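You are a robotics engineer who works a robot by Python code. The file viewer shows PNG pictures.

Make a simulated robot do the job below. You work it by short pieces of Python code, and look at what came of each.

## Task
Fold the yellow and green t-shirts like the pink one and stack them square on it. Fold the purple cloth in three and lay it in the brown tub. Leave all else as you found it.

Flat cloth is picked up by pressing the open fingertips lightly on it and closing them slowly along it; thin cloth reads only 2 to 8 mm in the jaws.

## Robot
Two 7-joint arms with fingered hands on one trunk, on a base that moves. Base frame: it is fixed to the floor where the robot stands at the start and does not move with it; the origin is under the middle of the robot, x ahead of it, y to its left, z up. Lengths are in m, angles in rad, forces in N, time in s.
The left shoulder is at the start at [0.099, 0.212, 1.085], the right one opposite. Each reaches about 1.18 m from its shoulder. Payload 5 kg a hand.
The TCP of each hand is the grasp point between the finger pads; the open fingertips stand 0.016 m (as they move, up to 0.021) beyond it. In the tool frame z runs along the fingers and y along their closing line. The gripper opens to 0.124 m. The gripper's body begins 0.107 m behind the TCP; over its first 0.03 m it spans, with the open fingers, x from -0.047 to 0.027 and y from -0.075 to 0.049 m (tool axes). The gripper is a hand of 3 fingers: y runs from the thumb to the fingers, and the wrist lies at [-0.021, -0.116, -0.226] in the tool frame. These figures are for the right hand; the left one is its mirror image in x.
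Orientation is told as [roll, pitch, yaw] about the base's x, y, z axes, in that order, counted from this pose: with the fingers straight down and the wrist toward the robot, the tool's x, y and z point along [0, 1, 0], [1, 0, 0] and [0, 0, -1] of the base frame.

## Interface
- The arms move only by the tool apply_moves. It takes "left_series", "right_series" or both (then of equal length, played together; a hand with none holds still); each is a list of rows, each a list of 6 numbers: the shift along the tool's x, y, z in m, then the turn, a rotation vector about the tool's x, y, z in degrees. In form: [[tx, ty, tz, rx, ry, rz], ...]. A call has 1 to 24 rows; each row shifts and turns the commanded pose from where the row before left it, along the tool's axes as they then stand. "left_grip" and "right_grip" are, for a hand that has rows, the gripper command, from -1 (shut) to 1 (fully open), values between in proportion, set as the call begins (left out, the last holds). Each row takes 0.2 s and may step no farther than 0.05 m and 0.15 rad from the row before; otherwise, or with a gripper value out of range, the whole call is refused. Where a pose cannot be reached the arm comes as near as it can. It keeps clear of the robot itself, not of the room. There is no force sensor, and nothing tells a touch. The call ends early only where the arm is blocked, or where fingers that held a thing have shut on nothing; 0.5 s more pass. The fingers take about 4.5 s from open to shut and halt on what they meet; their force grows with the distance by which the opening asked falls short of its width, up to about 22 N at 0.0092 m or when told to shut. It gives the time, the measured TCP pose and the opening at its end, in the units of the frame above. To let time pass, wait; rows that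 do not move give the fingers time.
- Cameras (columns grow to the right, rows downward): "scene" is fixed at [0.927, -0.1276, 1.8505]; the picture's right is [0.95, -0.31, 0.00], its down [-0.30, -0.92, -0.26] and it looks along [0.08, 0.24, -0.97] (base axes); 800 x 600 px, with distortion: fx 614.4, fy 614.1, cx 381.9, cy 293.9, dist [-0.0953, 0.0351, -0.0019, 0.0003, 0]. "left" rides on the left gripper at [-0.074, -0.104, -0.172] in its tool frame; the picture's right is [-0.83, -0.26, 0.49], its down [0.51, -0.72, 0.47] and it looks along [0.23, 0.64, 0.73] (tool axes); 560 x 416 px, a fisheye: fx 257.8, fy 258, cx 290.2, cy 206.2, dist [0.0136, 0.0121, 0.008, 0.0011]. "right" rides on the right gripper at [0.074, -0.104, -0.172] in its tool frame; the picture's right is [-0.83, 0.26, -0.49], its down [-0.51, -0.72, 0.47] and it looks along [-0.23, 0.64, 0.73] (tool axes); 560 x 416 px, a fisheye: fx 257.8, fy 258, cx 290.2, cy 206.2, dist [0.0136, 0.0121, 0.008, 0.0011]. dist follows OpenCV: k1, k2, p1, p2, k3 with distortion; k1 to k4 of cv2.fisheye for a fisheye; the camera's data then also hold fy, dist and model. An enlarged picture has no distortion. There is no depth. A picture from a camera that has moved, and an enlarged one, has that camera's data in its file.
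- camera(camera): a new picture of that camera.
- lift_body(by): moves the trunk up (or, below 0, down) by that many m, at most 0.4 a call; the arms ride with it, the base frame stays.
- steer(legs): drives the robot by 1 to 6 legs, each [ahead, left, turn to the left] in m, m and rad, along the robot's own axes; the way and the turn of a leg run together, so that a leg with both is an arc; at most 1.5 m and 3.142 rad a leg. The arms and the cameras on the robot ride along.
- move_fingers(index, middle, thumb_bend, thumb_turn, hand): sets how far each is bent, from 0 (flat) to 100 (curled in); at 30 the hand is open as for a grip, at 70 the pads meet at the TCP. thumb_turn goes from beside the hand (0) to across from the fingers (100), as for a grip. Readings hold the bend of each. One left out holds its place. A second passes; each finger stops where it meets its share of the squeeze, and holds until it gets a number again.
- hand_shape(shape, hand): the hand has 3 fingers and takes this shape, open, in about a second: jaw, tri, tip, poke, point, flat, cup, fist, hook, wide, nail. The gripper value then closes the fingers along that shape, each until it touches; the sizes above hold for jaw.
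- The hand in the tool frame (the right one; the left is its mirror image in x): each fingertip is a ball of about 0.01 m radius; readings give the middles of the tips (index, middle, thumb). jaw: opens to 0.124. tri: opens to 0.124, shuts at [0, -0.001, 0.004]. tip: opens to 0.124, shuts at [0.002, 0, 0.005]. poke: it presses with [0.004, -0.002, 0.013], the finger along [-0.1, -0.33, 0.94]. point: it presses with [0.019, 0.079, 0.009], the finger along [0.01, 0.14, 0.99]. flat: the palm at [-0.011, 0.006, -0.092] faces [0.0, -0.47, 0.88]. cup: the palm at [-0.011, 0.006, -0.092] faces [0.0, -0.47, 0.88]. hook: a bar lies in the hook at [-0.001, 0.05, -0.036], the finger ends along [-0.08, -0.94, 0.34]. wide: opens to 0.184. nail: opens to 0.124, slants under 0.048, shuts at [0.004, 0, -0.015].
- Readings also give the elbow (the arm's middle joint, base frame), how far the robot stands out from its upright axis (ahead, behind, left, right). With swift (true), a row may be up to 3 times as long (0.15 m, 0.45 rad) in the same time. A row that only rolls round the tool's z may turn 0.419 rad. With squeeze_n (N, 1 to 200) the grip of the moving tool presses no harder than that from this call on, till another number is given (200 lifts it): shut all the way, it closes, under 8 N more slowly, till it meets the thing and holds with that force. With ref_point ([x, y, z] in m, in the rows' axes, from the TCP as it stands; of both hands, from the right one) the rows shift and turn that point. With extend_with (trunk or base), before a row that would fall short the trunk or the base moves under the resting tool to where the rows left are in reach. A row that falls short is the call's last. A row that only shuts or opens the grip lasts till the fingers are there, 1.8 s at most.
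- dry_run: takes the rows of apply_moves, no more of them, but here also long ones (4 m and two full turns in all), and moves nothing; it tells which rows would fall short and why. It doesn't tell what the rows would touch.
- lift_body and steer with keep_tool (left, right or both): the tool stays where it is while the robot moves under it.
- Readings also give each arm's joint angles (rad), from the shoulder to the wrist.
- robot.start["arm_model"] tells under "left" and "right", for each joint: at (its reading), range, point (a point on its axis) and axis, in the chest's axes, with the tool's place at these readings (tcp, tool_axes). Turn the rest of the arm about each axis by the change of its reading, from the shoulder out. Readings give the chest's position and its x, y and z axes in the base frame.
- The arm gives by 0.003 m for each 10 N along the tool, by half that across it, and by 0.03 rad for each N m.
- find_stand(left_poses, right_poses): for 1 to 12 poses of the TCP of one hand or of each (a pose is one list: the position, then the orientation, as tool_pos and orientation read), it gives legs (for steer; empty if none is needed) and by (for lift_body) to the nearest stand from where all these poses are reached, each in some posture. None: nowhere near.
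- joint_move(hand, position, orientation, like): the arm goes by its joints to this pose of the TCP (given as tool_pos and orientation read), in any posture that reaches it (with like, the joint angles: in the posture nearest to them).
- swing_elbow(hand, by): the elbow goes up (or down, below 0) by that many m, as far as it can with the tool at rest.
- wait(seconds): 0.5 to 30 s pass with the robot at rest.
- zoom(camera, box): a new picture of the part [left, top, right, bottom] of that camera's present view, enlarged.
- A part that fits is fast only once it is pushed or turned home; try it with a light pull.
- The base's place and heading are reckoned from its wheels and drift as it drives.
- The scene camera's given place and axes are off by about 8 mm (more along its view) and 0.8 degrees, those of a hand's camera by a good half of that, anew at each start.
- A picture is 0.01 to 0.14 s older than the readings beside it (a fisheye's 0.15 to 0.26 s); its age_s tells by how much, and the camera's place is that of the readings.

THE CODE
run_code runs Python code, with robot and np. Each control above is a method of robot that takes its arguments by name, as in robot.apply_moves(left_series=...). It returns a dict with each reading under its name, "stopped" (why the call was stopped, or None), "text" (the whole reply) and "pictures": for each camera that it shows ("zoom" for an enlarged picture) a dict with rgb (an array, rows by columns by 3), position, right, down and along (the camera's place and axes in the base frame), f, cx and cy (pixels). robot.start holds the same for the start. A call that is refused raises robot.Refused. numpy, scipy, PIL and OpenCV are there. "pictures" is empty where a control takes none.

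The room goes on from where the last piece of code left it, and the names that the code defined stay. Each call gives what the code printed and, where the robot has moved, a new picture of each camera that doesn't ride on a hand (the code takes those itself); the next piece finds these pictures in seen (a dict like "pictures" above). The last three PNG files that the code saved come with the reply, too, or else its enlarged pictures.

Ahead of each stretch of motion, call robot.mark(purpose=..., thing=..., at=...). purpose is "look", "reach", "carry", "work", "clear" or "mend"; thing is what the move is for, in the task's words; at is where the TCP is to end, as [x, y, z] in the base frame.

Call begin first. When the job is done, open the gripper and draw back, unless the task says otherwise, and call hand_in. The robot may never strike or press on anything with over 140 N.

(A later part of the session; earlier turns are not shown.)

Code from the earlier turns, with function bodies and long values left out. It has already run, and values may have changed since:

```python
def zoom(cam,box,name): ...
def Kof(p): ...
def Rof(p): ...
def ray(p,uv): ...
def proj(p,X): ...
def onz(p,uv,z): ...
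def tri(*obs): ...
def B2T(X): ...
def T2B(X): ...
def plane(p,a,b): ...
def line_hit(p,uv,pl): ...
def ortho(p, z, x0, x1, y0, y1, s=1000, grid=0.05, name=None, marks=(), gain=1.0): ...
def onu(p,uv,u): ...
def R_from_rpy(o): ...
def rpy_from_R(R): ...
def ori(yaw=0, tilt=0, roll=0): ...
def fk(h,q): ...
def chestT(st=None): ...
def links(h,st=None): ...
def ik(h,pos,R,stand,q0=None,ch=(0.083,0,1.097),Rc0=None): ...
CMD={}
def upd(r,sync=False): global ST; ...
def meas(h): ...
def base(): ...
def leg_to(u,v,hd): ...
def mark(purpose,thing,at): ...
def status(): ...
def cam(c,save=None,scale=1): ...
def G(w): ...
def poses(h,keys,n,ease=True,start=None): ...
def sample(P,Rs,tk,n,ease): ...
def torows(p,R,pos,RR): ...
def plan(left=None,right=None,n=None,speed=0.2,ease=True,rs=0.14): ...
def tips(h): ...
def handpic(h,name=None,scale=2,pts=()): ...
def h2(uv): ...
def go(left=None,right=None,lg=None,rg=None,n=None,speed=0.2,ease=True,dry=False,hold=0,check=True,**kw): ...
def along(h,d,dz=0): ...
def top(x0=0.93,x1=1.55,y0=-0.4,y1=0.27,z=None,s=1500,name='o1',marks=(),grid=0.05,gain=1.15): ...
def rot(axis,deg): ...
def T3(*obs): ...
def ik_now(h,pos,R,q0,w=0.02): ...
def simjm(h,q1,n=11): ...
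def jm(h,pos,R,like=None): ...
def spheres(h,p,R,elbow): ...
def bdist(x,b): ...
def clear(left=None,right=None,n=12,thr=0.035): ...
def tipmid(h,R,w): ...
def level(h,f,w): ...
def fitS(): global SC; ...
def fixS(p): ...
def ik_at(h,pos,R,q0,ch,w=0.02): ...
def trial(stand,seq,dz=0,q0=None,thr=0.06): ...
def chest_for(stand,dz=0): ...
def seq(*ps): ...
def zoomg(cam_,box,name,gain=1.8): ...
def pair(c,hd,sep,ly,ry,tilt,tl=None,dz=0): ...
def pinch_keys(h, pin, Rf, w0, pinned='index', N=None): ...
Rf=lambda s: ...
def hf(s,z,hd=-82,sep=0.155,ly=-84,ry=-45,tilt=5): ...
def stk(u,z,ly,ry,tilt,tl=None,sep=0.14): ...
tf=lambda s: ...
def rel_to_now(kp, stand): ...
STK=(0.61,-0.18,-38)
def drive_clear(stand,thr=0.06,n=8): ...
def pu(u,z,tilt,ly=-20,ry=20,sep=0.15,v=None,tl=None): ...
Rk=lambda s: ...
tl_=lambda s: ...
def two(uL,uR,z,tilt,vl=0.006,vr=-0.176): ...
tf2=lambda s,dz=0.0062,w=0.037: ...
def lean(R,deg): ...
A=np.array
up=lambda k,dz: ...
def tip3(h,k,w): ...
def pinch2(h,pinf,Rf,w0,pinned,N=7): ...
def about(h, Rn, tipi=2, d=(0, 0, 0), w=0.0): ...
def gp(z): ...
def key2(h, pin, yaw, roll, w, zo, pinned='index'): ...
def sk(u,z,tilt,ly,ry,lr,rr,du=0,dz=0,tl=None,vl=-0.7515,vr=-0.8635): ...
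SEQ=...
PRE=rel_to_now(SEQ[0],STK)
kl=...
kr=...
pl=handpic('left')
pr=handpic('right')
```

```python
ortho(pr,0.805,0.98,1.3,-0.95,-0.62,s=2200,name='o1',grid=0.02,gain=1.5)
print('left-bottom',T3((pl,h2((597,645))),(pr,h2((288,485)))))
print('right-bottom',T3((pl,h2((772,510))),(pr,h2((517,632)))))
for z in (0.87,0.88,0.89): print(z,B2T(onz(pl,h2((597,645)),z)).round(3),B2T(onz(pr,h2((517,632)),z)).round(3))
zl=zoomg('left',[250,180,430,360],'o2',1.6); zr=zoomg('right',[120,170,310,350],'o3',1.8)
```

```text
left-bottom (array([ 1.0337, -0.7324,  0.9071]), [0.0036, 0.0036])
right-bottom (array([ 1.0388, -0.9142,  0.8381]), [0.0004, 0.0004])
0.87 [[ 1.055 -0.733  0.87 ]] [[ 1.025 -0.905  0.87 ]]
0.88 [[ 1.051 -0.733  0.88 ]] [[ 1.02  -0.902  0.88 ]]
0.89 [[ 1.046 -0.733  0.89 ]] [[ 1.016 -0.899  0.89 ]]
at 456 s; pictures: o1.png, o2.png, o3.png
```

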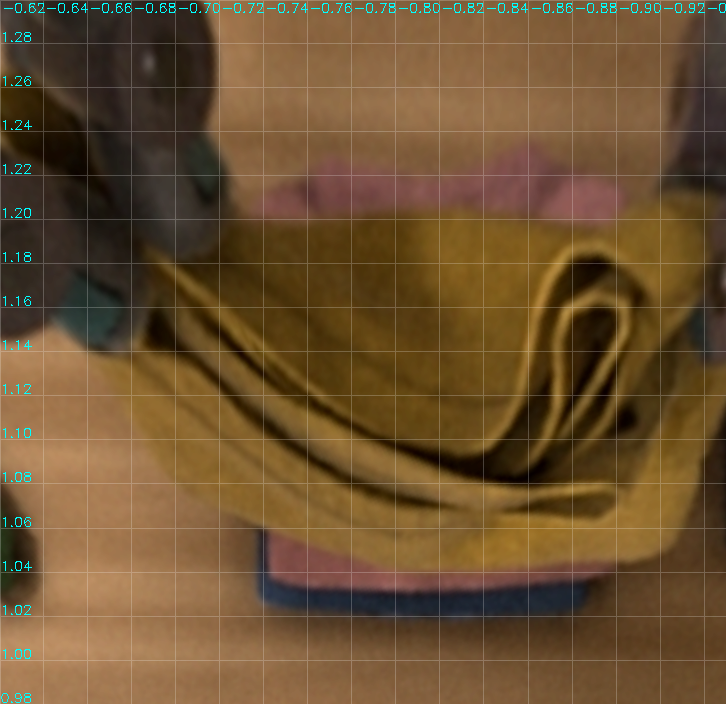

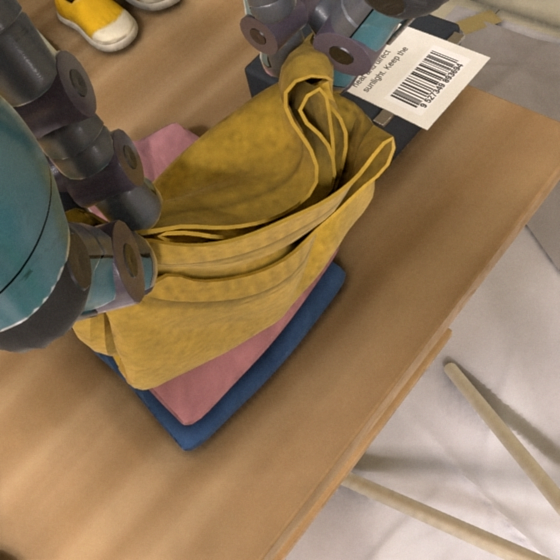

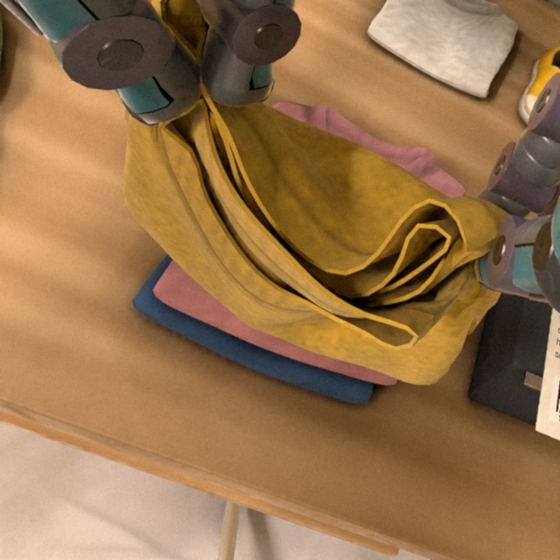

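```python
kw=dict(vl=-0.744,vr=-0.863)
SEQ=[sk(1.022,0.965,6,-26,2,-14,4,-0.015,0.02,**kw),sk(1.062,0.92,0,-24,8,-15,4,-0.003,0.017,**kw),sk(1.11,0.879,-8,-22,16,-16,5,0.010,0.009,**kw),sk(1.147,0.851,-16,-20,22,-18,6,0.018,0.002,**kw),sk(1.165,0.839,-22,-18,26,-19,7,0.021,0,**kw)]
kl,kr=seq(*SEQ); clear(kl,kr,n=16,thr=0.06); go(kl,kr,n=16,dry=True)
print(tip3('left',kl[-1],0),tip3('right',kr[-1],0))
```

```text
left end q [ 1.41  0.36 -1.34  1.35  0.9  -1.19  1.53] elbow [ 1.18 -0.2   1.11]
right end q [ 1.49  0.34 -1.15  0.76  1.37 -1.36 -0.76] elbow [ 0.76 -0.75  1.15]
clear N 16 {('right', 'wrist', 'pole'): (0.056, 0), ('right', 'fore0', 'pole'): (0.057, 0), ('right', 'fore1', 'pole'): (0.048, 7), ('right', 'fore2', 'pole'): (0.048, 8), ('LR', 'cam', 'cam'): (0.043, 0)}
N 16 ['every row is in reach']
[[ 1.1911 -0.7563  0.8338]
 [ 1.1954 -0.7329  0.826 ]
 [ 1.1756 -0.7419  0.8396]] [[ 1.1679 -0.851   0.8319]
 [ 1.1777 -0.8738  0.8288]
 [ 1.1553 -0.8673  0.8394]]
at 456 s; pictures: scene
```

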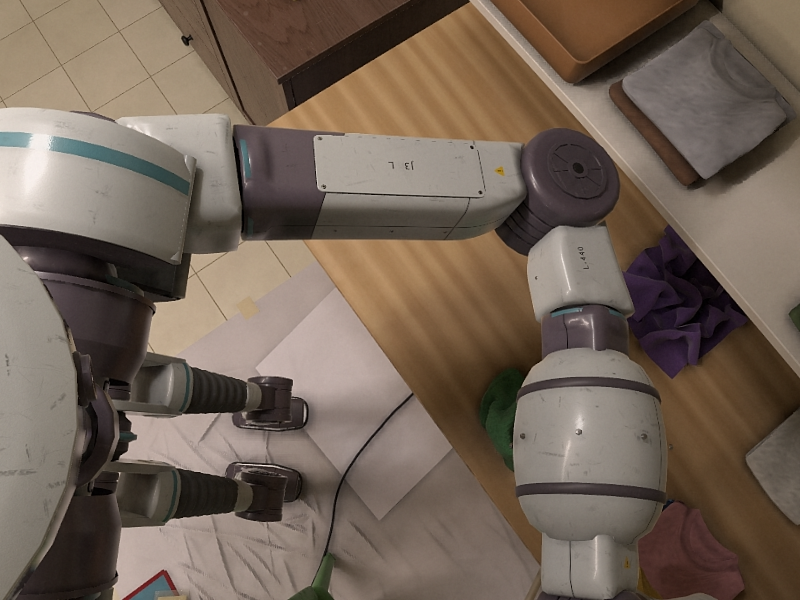

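```python
kl[-1]=up(kl[-1],0.004); kr[-1]=up(kr[-1],0.003)
go(kl,kr,n=18); status()
pl=handpic('left'); pr=handpic('right')
ortho(pr,0.82,0.98,1.3,-0.95,-0.62,s=2200,name='o1',grid=0.02,gain=1.5)
```

```text
t 459.6 base [  0.61   -0.182 -39.362] chest [ 0.6282 -0.2007  1.3255]
left tcp [ 1.1862 -0.7443  0.8431] err [ 0.0002 -0.0003  0.0001] rot err [ 0.001 -0.    -0.005] w 0.0 elbow [ 1.18 -0.2   1.12] q [ 1.42  0.36 -1.34  1.35  0.91 -1.2   1.53] bend [71.0, 72.0, 65.0, 100.0]
right tcp [ 1.1658 -0.8627  0.8414] err [ 0.0008  0.0003 -0.0006] rot err [ 0.004 -0.001  0.002] w 0.0 elbow [ 0.76 -0.75  1.15] q [ 1.48  0.33 -1.13  0.76  1.36 -1.37 -0.76] bend [67.0, 73.0, 70.0, 100.0]
at 460 s; pictures: scene, left.png, right.png, o1.png
```

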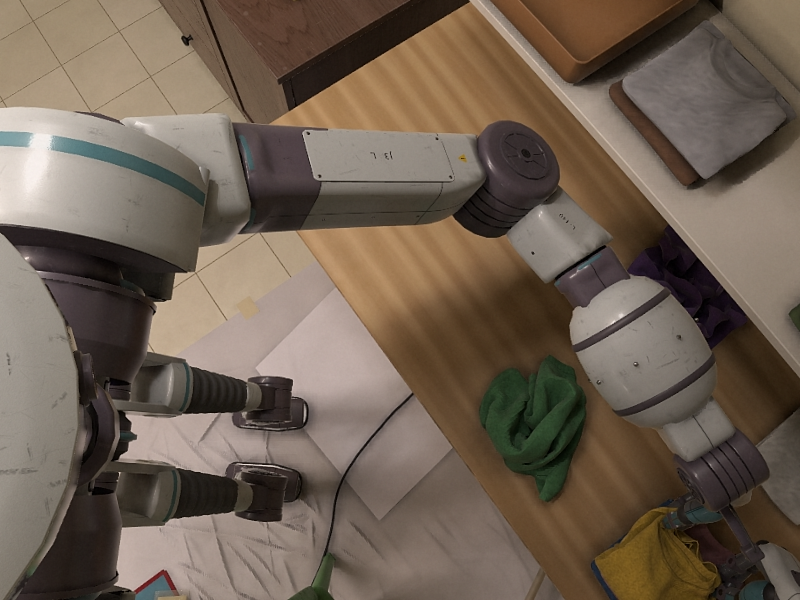

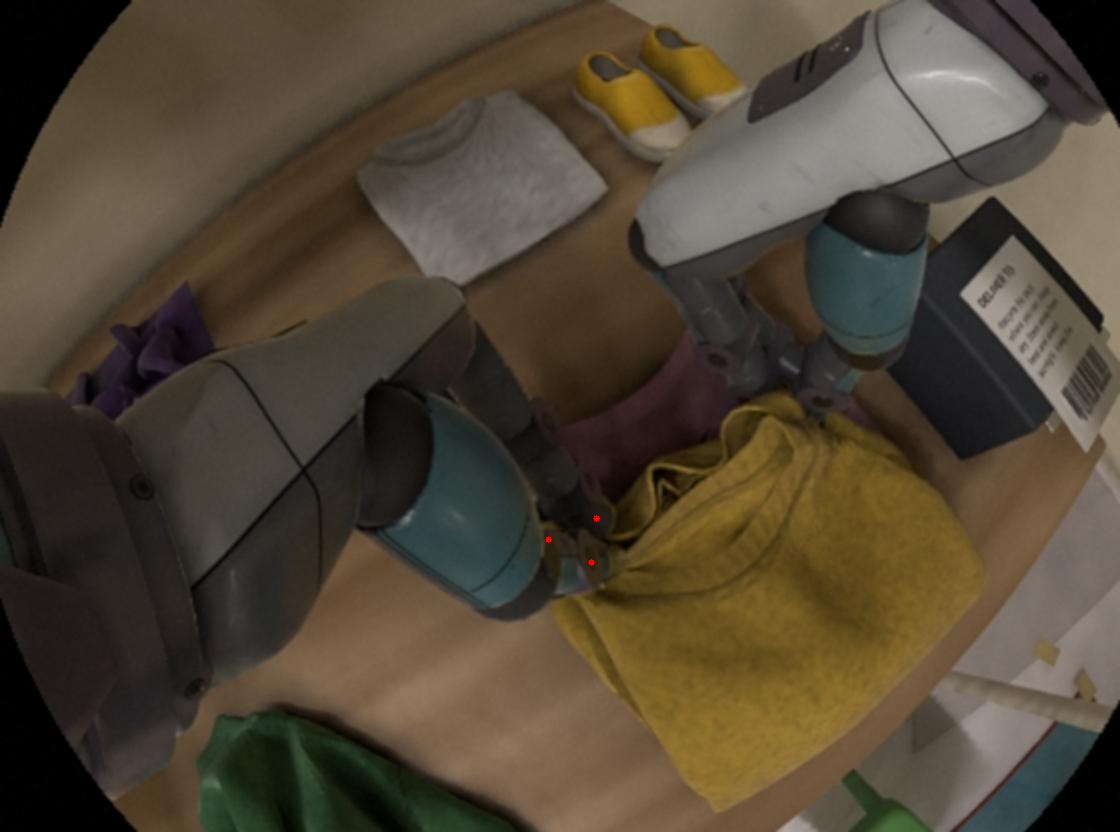

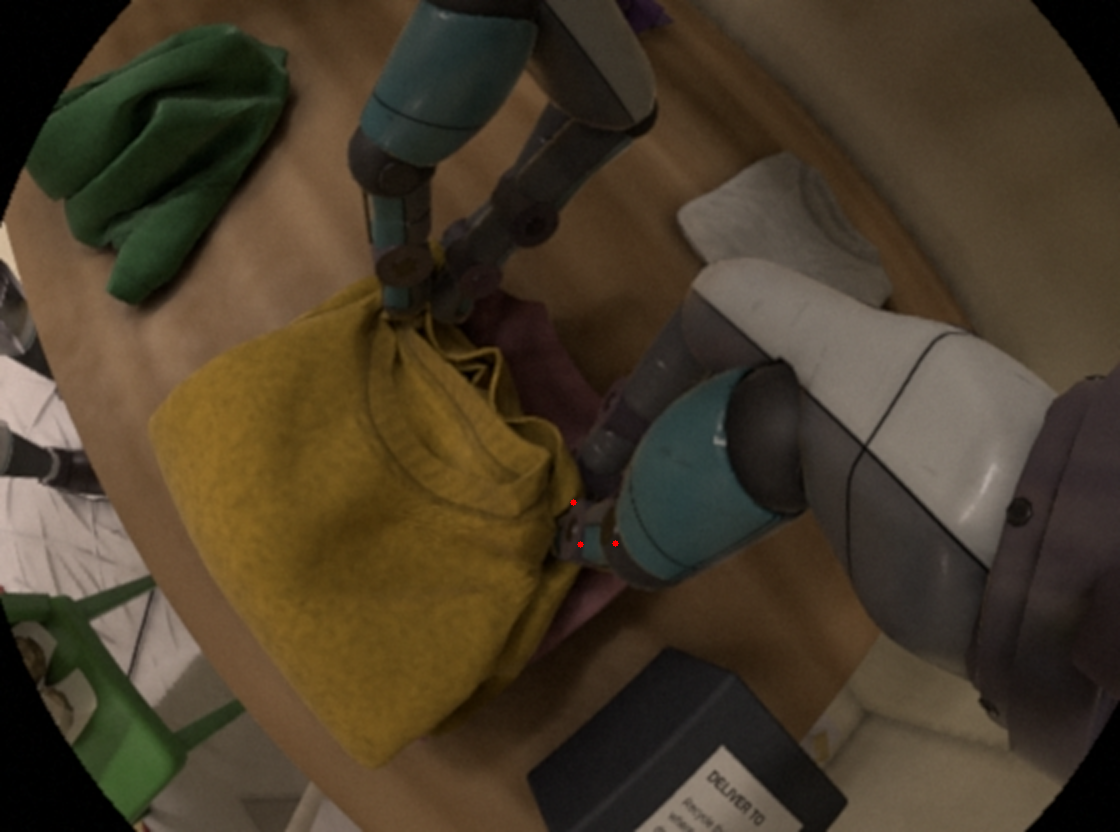

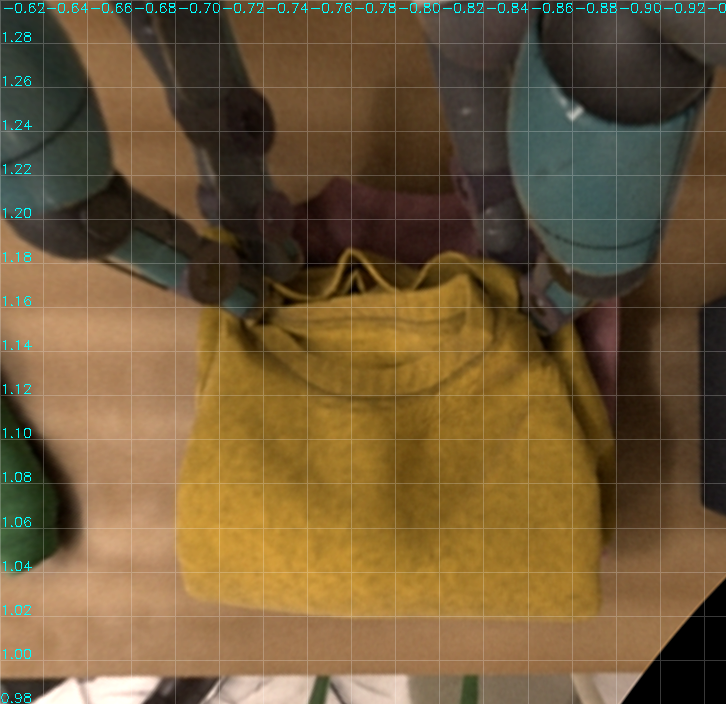

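```python
ortho(pl,0.825,0.98,1.3,-0.95,-0.62,s=2200,name='o1',grid=0.02,gain=1.4)
top(0.98,1.3,-0.95,-0.62,z=0.82,s=2200,name='o2',grid=0.02,gain=1.4)
for nm,a,b in [('near-left',(720,808),(152,425)),('near-right',(984,580),(372,765)),('front collar',(740,580),(402,470)),('hem pleat',(650,468),(497,352)),('Rcollar',(762,418),(548,455))]:
    print(nm,T3((pl,h2(a)),(pr,h2(b))))
zr=zoomg('right',[170,120,330,300],'o3',2.0)
```

```text
near-left (array([ 1.0368, -0.7134,  0.8261]), [0.0033, 0.0033])
near-right (array([ 1.0164, -0.8958,  0.8013]), [0.0022, 0.0022])
front collar (array([ 1.1169, -0.7921,  0.7872]), [0.0021, 0.0021])
hem pleat (array([ 1.1838, -0.7831,  0.8315]), [0.0018, 0.0018])
Rcollar (array([ 1.1689, -0.8325,  0.8465]), [0.0015, 0.0015])
at 460 s; pictures: o1.png, o2.png, o3.png
```

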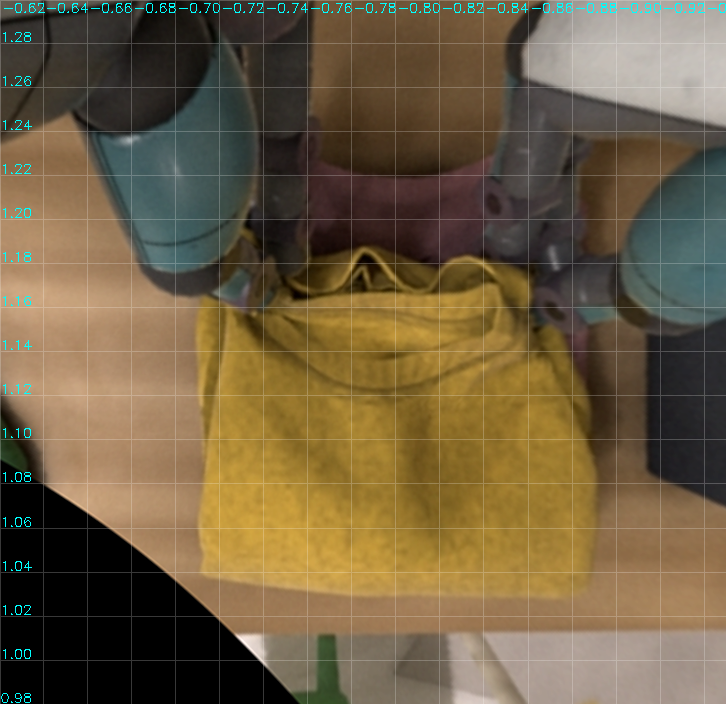

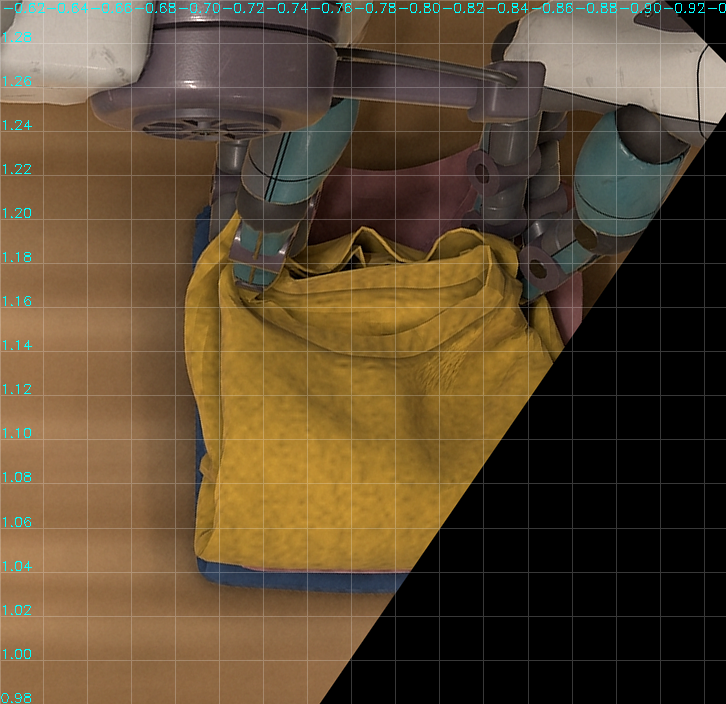

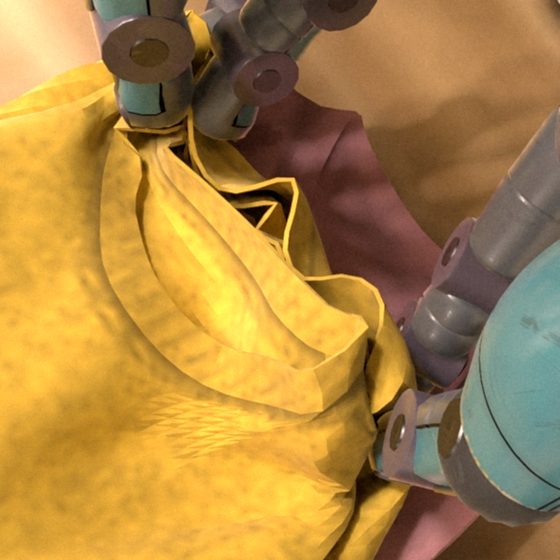

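```python
a_l=(A([1.196,-0.748,0.843]),ori(-16,-26,-18)); a_r=(A([1.177,-0.874,0.842]),ori(26,-26,7))
sv=dict(CMD); CMD['left']=a_l; CMD['right']=a_r
b_l=[about('left',ori(-14,-22,-16),2,(0.012,0,0.003),0.018),about('left',ori(-12,-16,-14),2,(0.024,0,0.006),0.034)]
b_r=[about('right',ori(22,-22,7),2,(0.013,0.002,0.003),0.018),about('right',ori(18,-16,7),2,(0.028,0.006,0.006),0.034)]
CMD.update(sv)
for k,w in zip([a_l]+b_l,(0,0.018,0.034)): print('L',tip3('left',k,w).tolist())
for k,w in zip([a_r]+b_r,(0,0.018,0.034)): print('R',tip3('right',k,w).tolist())
clear([a_l]+b_l,[a_r]+b_r,n=9,thr=0.05); go([a_l]+b_l,[a_r]+b_r,n=9,dry=True)
```

```text
L [[1.2011, -0.7599, 0.837], [1.2043, -0.7362, 0.8299], [1.1856, -0.7462, 0.8443]]
L [[1.2301, -0.7635, 0.8343], [1.2333, -0.7396, 0.8277], [1.1976, -0.7462, 0.8473]]
L [[1.2588, -0.7658, 0.8364], [1.2621, -0.7418, 0.8304], [1.2096, -0.7462, 0.8503]]
R [[1.1795, -0.8622, 0.8343], [1.189, -0.8851, 0.8314], [1.1673, -0.8782, 0.8432]]
R [[1.2095, -0.8546, 0.8319], [1.2177, -0.878, 0.8289], [1.1803, -0.8762, 0.8462]]
R [[1.2419, -0.8475, 0.8342], [1.2487, -0.8714, 0.8311], [1.1953, -0.8722, 0.8492]]
left end q [ 1.47  0.33 -1.38  1.27  0.82 -1.24  1.58] elbow [ 1.18 -0.23  1.13]
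right end q [ 1.52  0.23 -1.08  0.56  1.38 -1.26 -0.75] elbow [ 0.8  -0.72  1.16]
clear N 9 {('LR', 'cam', 'cam'): (0.021, 8)}
N 9 ['every row is in reach']
at 460 s; pictures: scene
```

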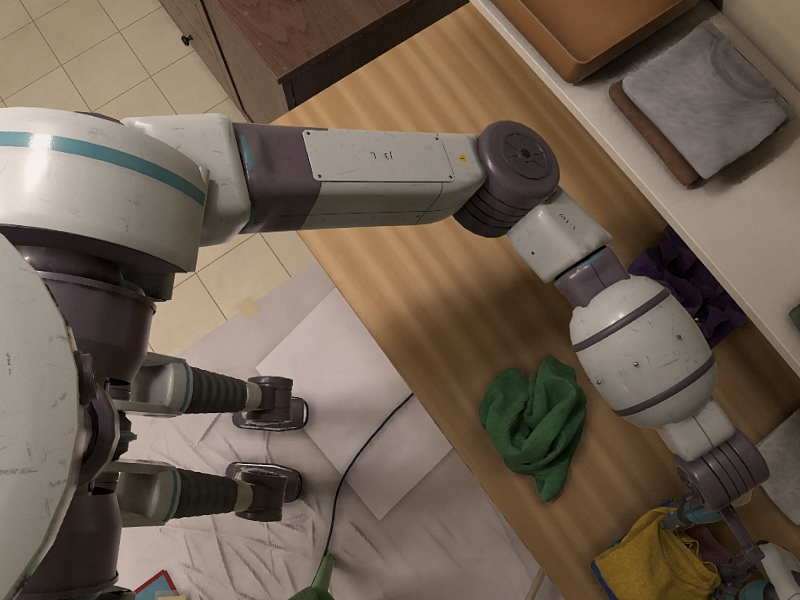

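```python
go([a_l],[a_r],n=3)
mark('clear','yellow t-shirt on the pink one',tuple(b_r[-1][0]))
go(b_l,b_r,lg=G(0.034),rg=G(0.034),n=6,ease=False,hold=1); status()
pl=handpic('left'); pr=handpic('right')
top(0.98,1.3,-0.95,-0.62,z=0.82,s=2200,name='o2',grid=0.02,gain=1.4)
```

```text
t 462.5 base [  0.61   -0.182 -39.362] chest [ 0.6275 -0.2014  1.3253]
left tcp [ 1.2361 -0.7518  0.8466] err [-0.     -0.0009  0.0004] rot err [ 0.    -0.001  0.   ] w 0.0334 elbow [ 1.18 -0.23  1.13] q [ 1.46  0.32 -1.37  1.26  0.81 -1.24  1.57] bend [59.0, 59.0, 59.0, 100.0]
right tcp [ 1.2208 -0.8648  0.8457] err [-0.0003 -0.0005  0.0005] rot err [ 0.002 -0.002  0.002] w 0.0361 elbow [ 0.8  -0.72  1.16] q [ 1.51  0.23 -1.06  0.56  1.37 -1.26 -0.75] bend [59.0, 59.0, 59.0, 100.0]
at 462 s; pictures: scene, left.png, right.png, o2.png
```

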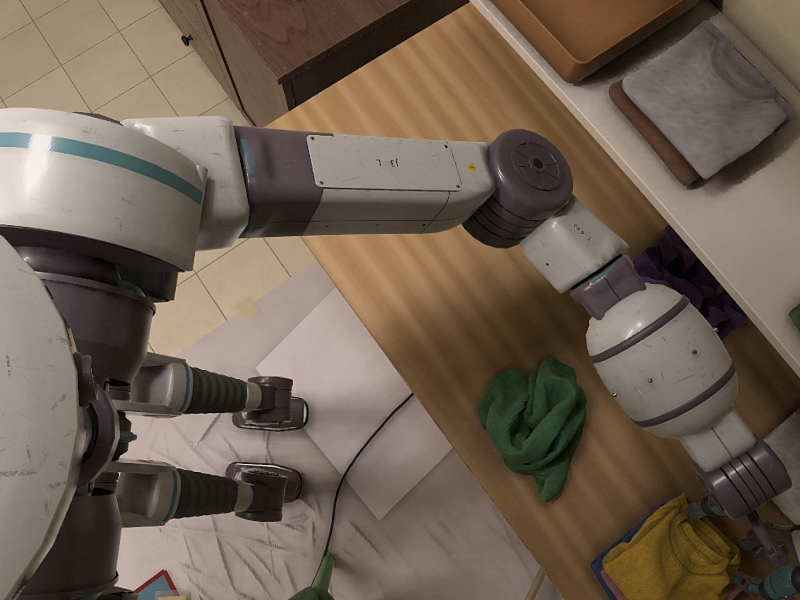

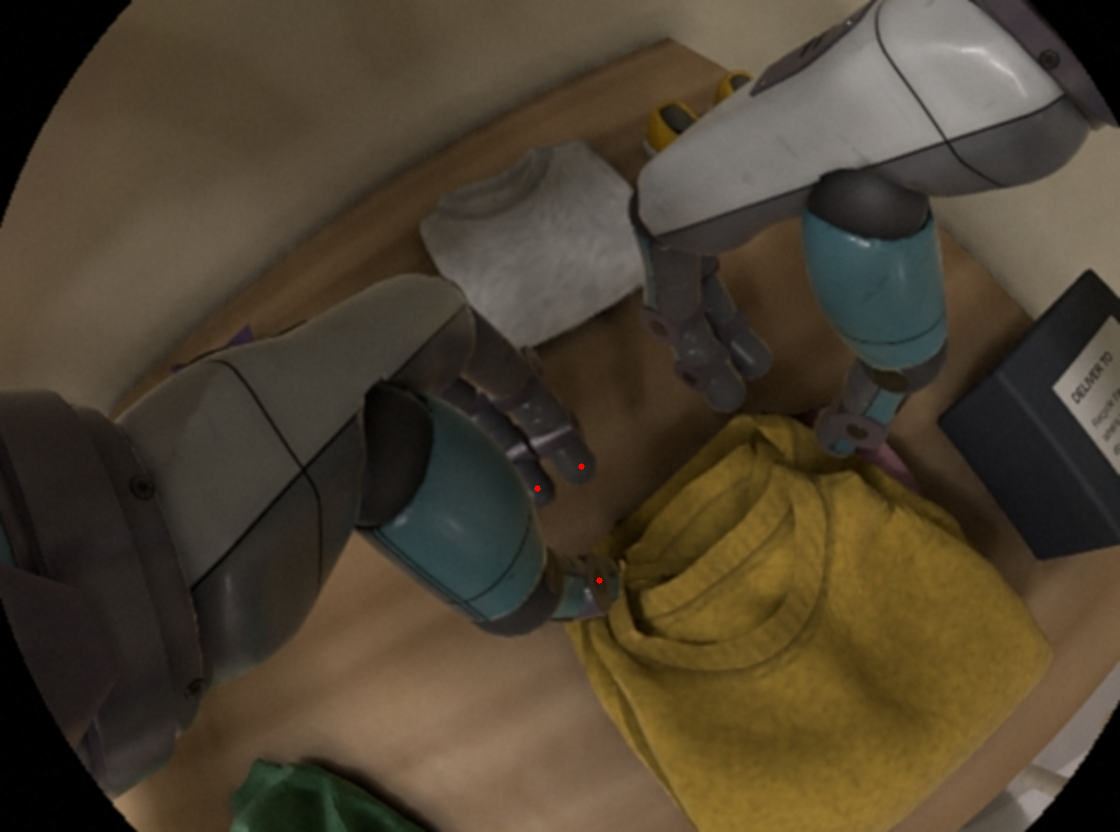

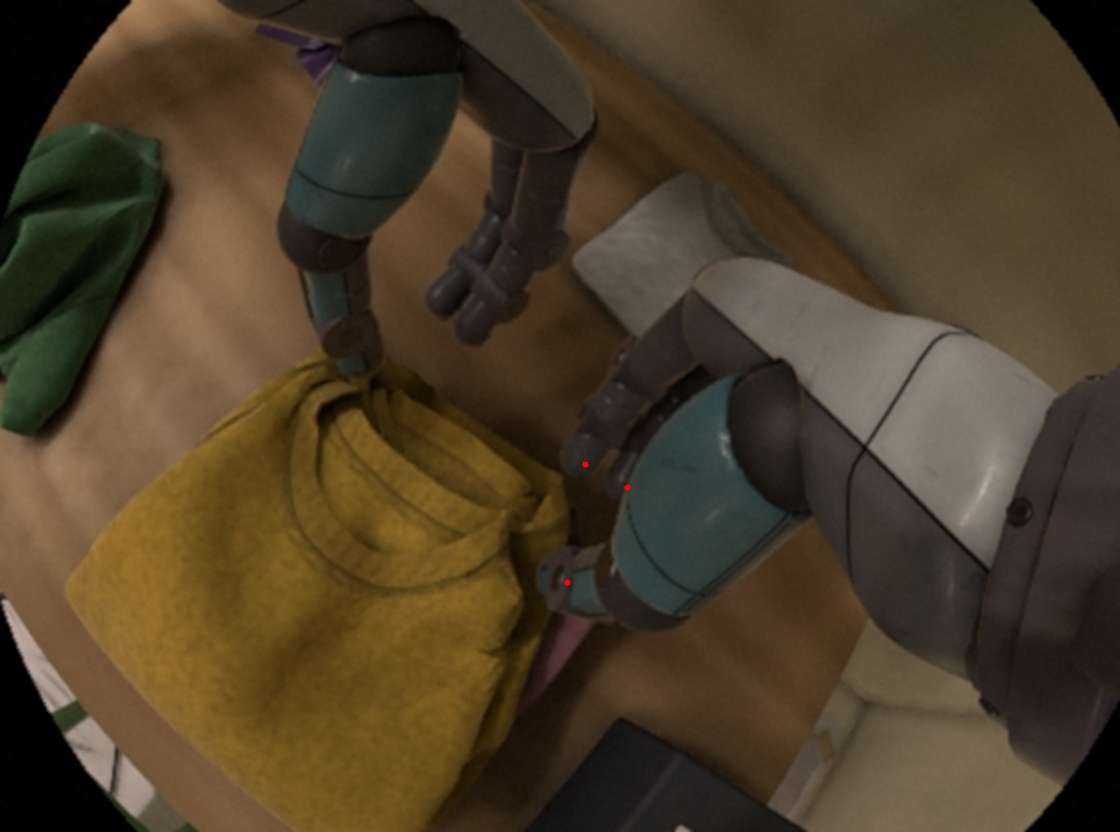

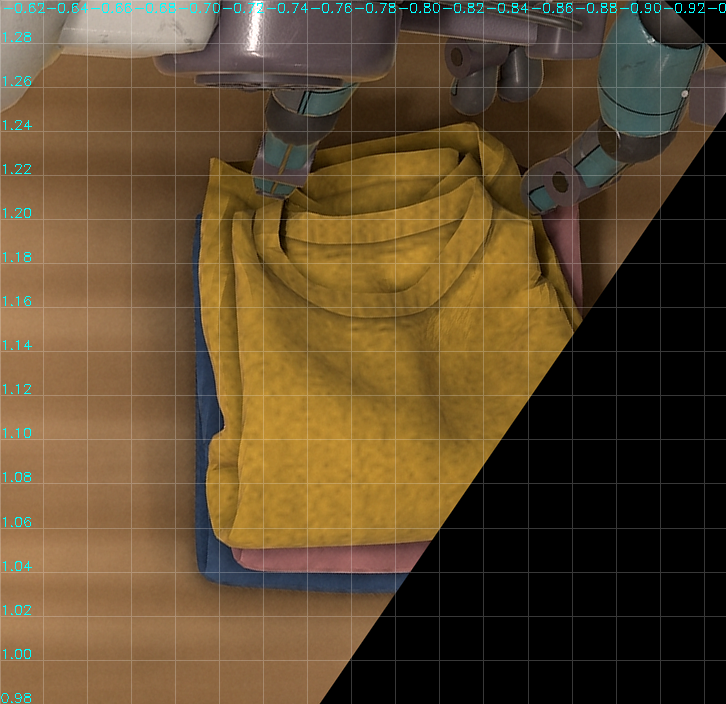

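```python
pL,RL=CMD['left']; pR,RR=CMD['right']
kl=[(pL+A([0.002,0.002,0.04]),ori(-14,-12,-14)),(A([1.20,-0.68,0.95]),ori(-25,0,-8))]
kr=[(pR+A([0.002,0,0.04]),ori(16,-12,7)),(A([1.19,-0.85,0.95]),ori(0,2,3))]
clear(kl,kr,n=9,thr=0.05)
mark('clear','yellow t-shirt on the pink one',tuple(kr[-1][0]))
go(kl,kr,n=9); status()
pl=handpic('left'); pr=handpic('right')
ortho(pr,0.825,0.98,1.3,-0.95,-0.62,s=2200,name='o1',grid=0.02,gain=1.5)
```

```text
left end q [ 1.56  0.51 -1.45  1.74  0.64 -1.39  1.56] elbow [ 1.22 -0.15  1.18]
right end q [ 1.36  0.6  -0.96  1.33  1.21 -1.05 -0.14] elbow [ 0.63 -0.8   1.12]
clear N 9 {('LR', 'cam', 'cam'): (0.023, 0)}
t 464.7 base [  0.61   -0.182 -39.362] chest [ 0.6275 -0.2004  1.3255]
left tcp [ 1.2002 -0.6803  0.9509] err [ 0.0002 -0.0003  0.0009] rot err [-0.004 -0.     0.002] w 0.0334 elbow [ 1.23 -0.15  1.18] q [ 1.57  0.51 -1.47  1.73  0.65 -1.38  1.57] bend [59.0, 59.0, 59.0, 100.0]
right tcp [ 1.1897 -0.8494  0.9503] err [-0.0003  0.0006  0.0003] rot err [-0.    -0.    -0.001] w 0.0361 elbow [ 0.63 -0.8   1.13] q [ 1.38  0.61 -1.    1.33  1.23 -1.02 -0.13] bend [59.0, 59.0, 59.0, 100.0]
at 465 s; pictures: scene, left.png, right.png, o1.png
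```

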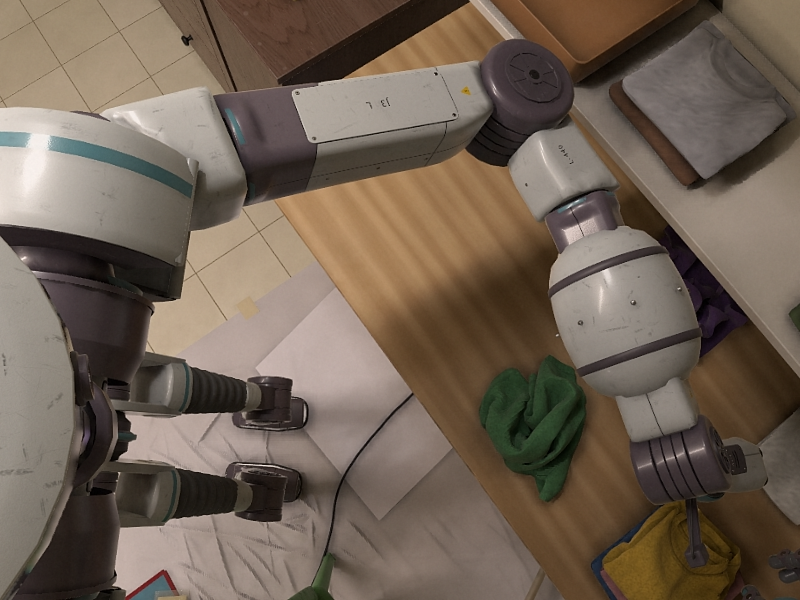

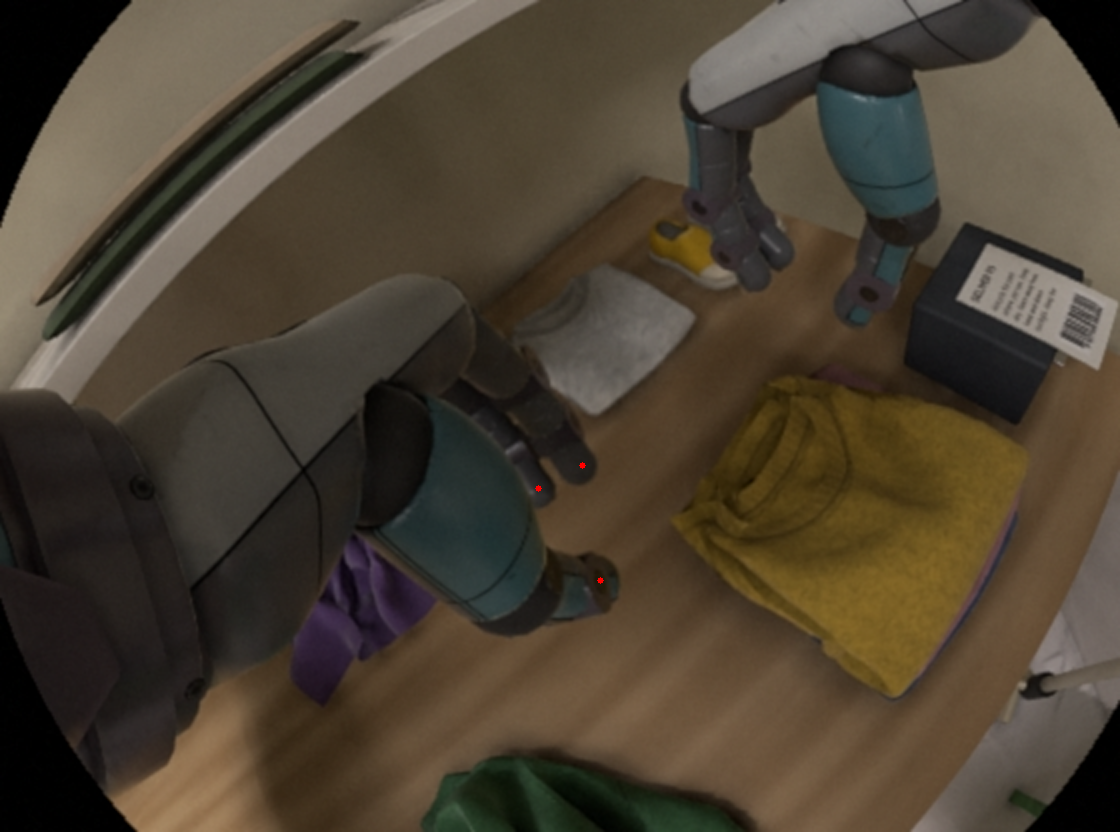

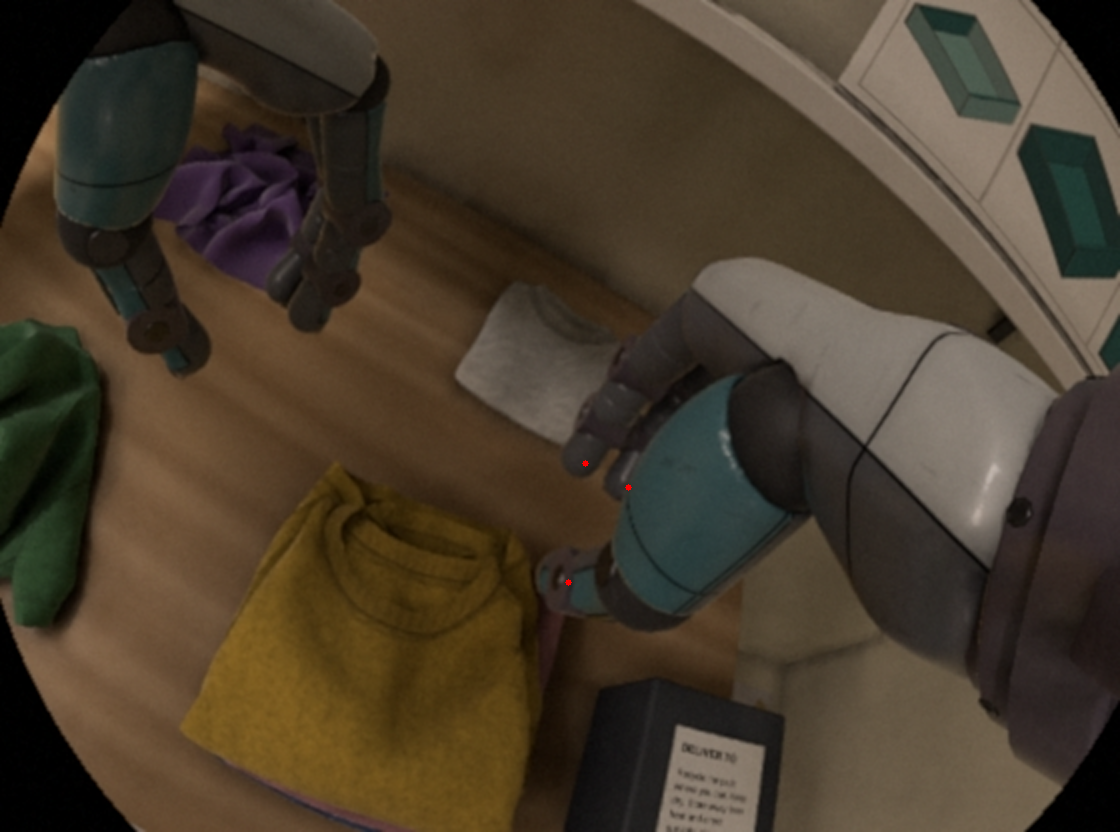

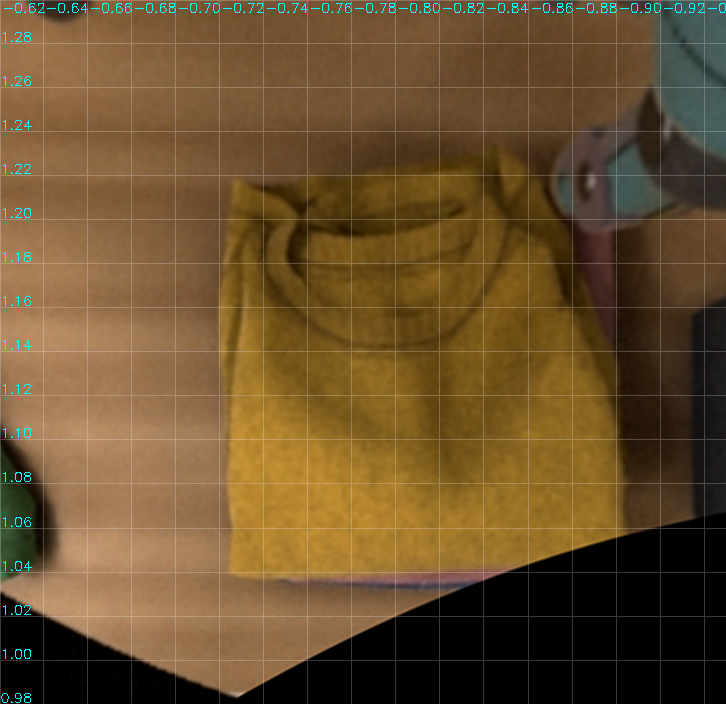

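```python
ortho(pl,0.82,0.98,1.3,-0.95,-0.62,s=2200,name='o1',grid=0.05,gain=1.5)
pg=zoomg('scene',[465,345,605,510],'o2',2.2)
w=0.09
def nud(v,z,yaw=0): return (A([1.138,v,z]),ori(yaw,0,0))
print(tip3('left',nud(-0.726,0.827,2),w))
kl=[(A([1.16,-0.675,0.88]),ori(-10,0,-3)),nud(-0.688,0.824),nud(-0.726,0.827,2)]
clear(kl,None,n=10,thr=0.06); go(kl,None,n=10,dry=True)
```

```text
[[ 1.1933 -0.7331  0.8222]
 [ 1.1924 -0.7081  0.822 ]
 [ 1.083  -0.7279  0.8234]]
left end q [ 1.45  0.17 -1.53  1.39  0.55 -1.71  1.94] elbow [ 1.14 -0.29  1.12]
right end q [ 1.38  0.61 -1.    1.33  1.23 -1.02 -0.13] elbow [ 0.63 -0.8   1.13]
clear N 10 {('LR', 'cam', 'cam'): (0.047, 2), ('LR', 'wrist', 'cam'): (0.038, 9)}
N 10 ['every row is in reach']
at 465 s; pictures: scene, o1.png, o2.png
```

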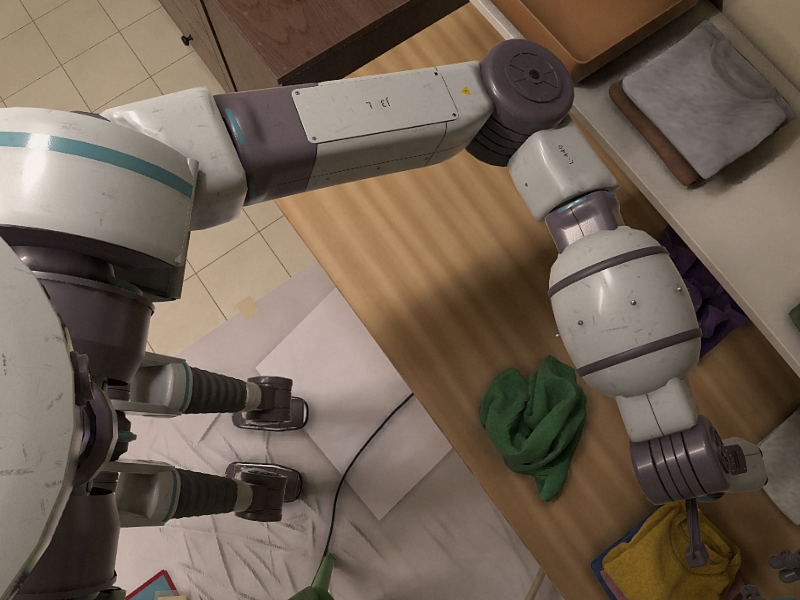

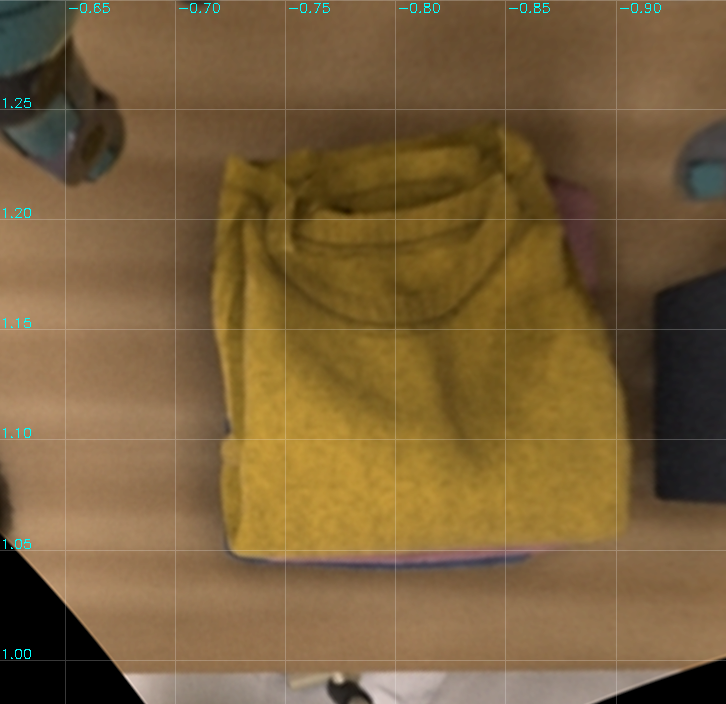

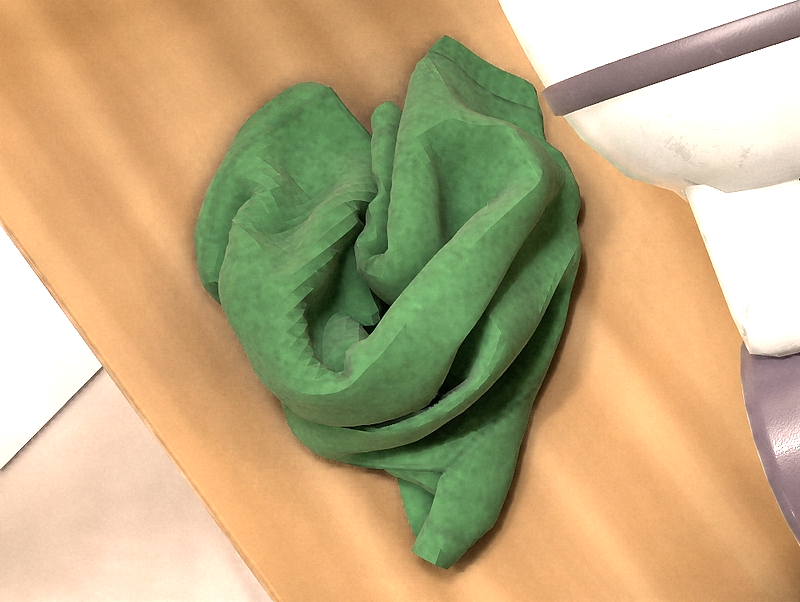

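```python
def nud(v,z,yaw=0): return (A([1.177,v,z]),ori(yaw,0,0))
print(tip3('left',nud(-0.722,0.826,-2),0.034))
kl=[(A([1.185,-0.678,0.88]),ori(-10,0,-3)),nud(-0.687,0.824,-2)]
clear(kl+[nud(-0.722,0.826,-2)],None,n=10,thr=0.05)
mark('work','yellow t-shirt: square it on the pink one',(1.177,-0.722,0.826))
go(kl,None,n=7); go([nud(-0.722,0.826,-2)],None,n=5); status()
pl=handpic('left'); pr=handpic('right')
ortho(pr,0.825,0.98,1.3,-0.95,-0.62,s=2200,name='o1',grid=0.05,gain=1.5)
```

```text
[[ 1.2037 -0.7319  0.8212]
 [ 1.2045 -0.707   0.821 ]
 [ 1.15   -0.7211  0.8224]]
left end q [ 1.47  0.22 -1.53  1.38  0.55 -1.62  1.85] elbow [ 1.16 -0.27  1.12]
right end q [ 1.38  0.61 -1.    1.33  1.23 -1.02 -0.13] elbow [ 0.63 -0.8   1.13]
clear N 10 {('LR', 'cam', 'cam'): (0.042, 2), ('LR', 'wrist', 'cam'): (0.033, 9), ('LR', 'cam', 'thumbbase'): (0.045, 9)}
t 467.9 base [  0.61   -0.182 -39.362] chest [ 0.6279 -0.2012  1.3261]
left tcp [ 1.1774 -0.722   0.8256] err [ 0.0004 -0.     -0.0004] rot err [ 0.002  0.002 -0.004] w 0.0334 elbow [ 1.15 -0.27  1.12] q [ 1.47  0.22 -1.53  1.38  0.55 -1.61  1.85] bend [59.0, 59.0, 59.0, 100.0]
right tcp [ 1.1904 -0.8507  0.9499] err [ 0.0004 -0.0007 -0.0001] rot err [0.002 0.002 0.001] w 0.0361 elbow [ 0.63 -0.8   1.14] q [ 1.38  0.61 -1.02  1.33  1.25 -1.02 -0.13] bend [59.0, 59.0, 59.0, 100.0]
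at 468 s; pictures: scene, left.png, right.png, o1.png
```

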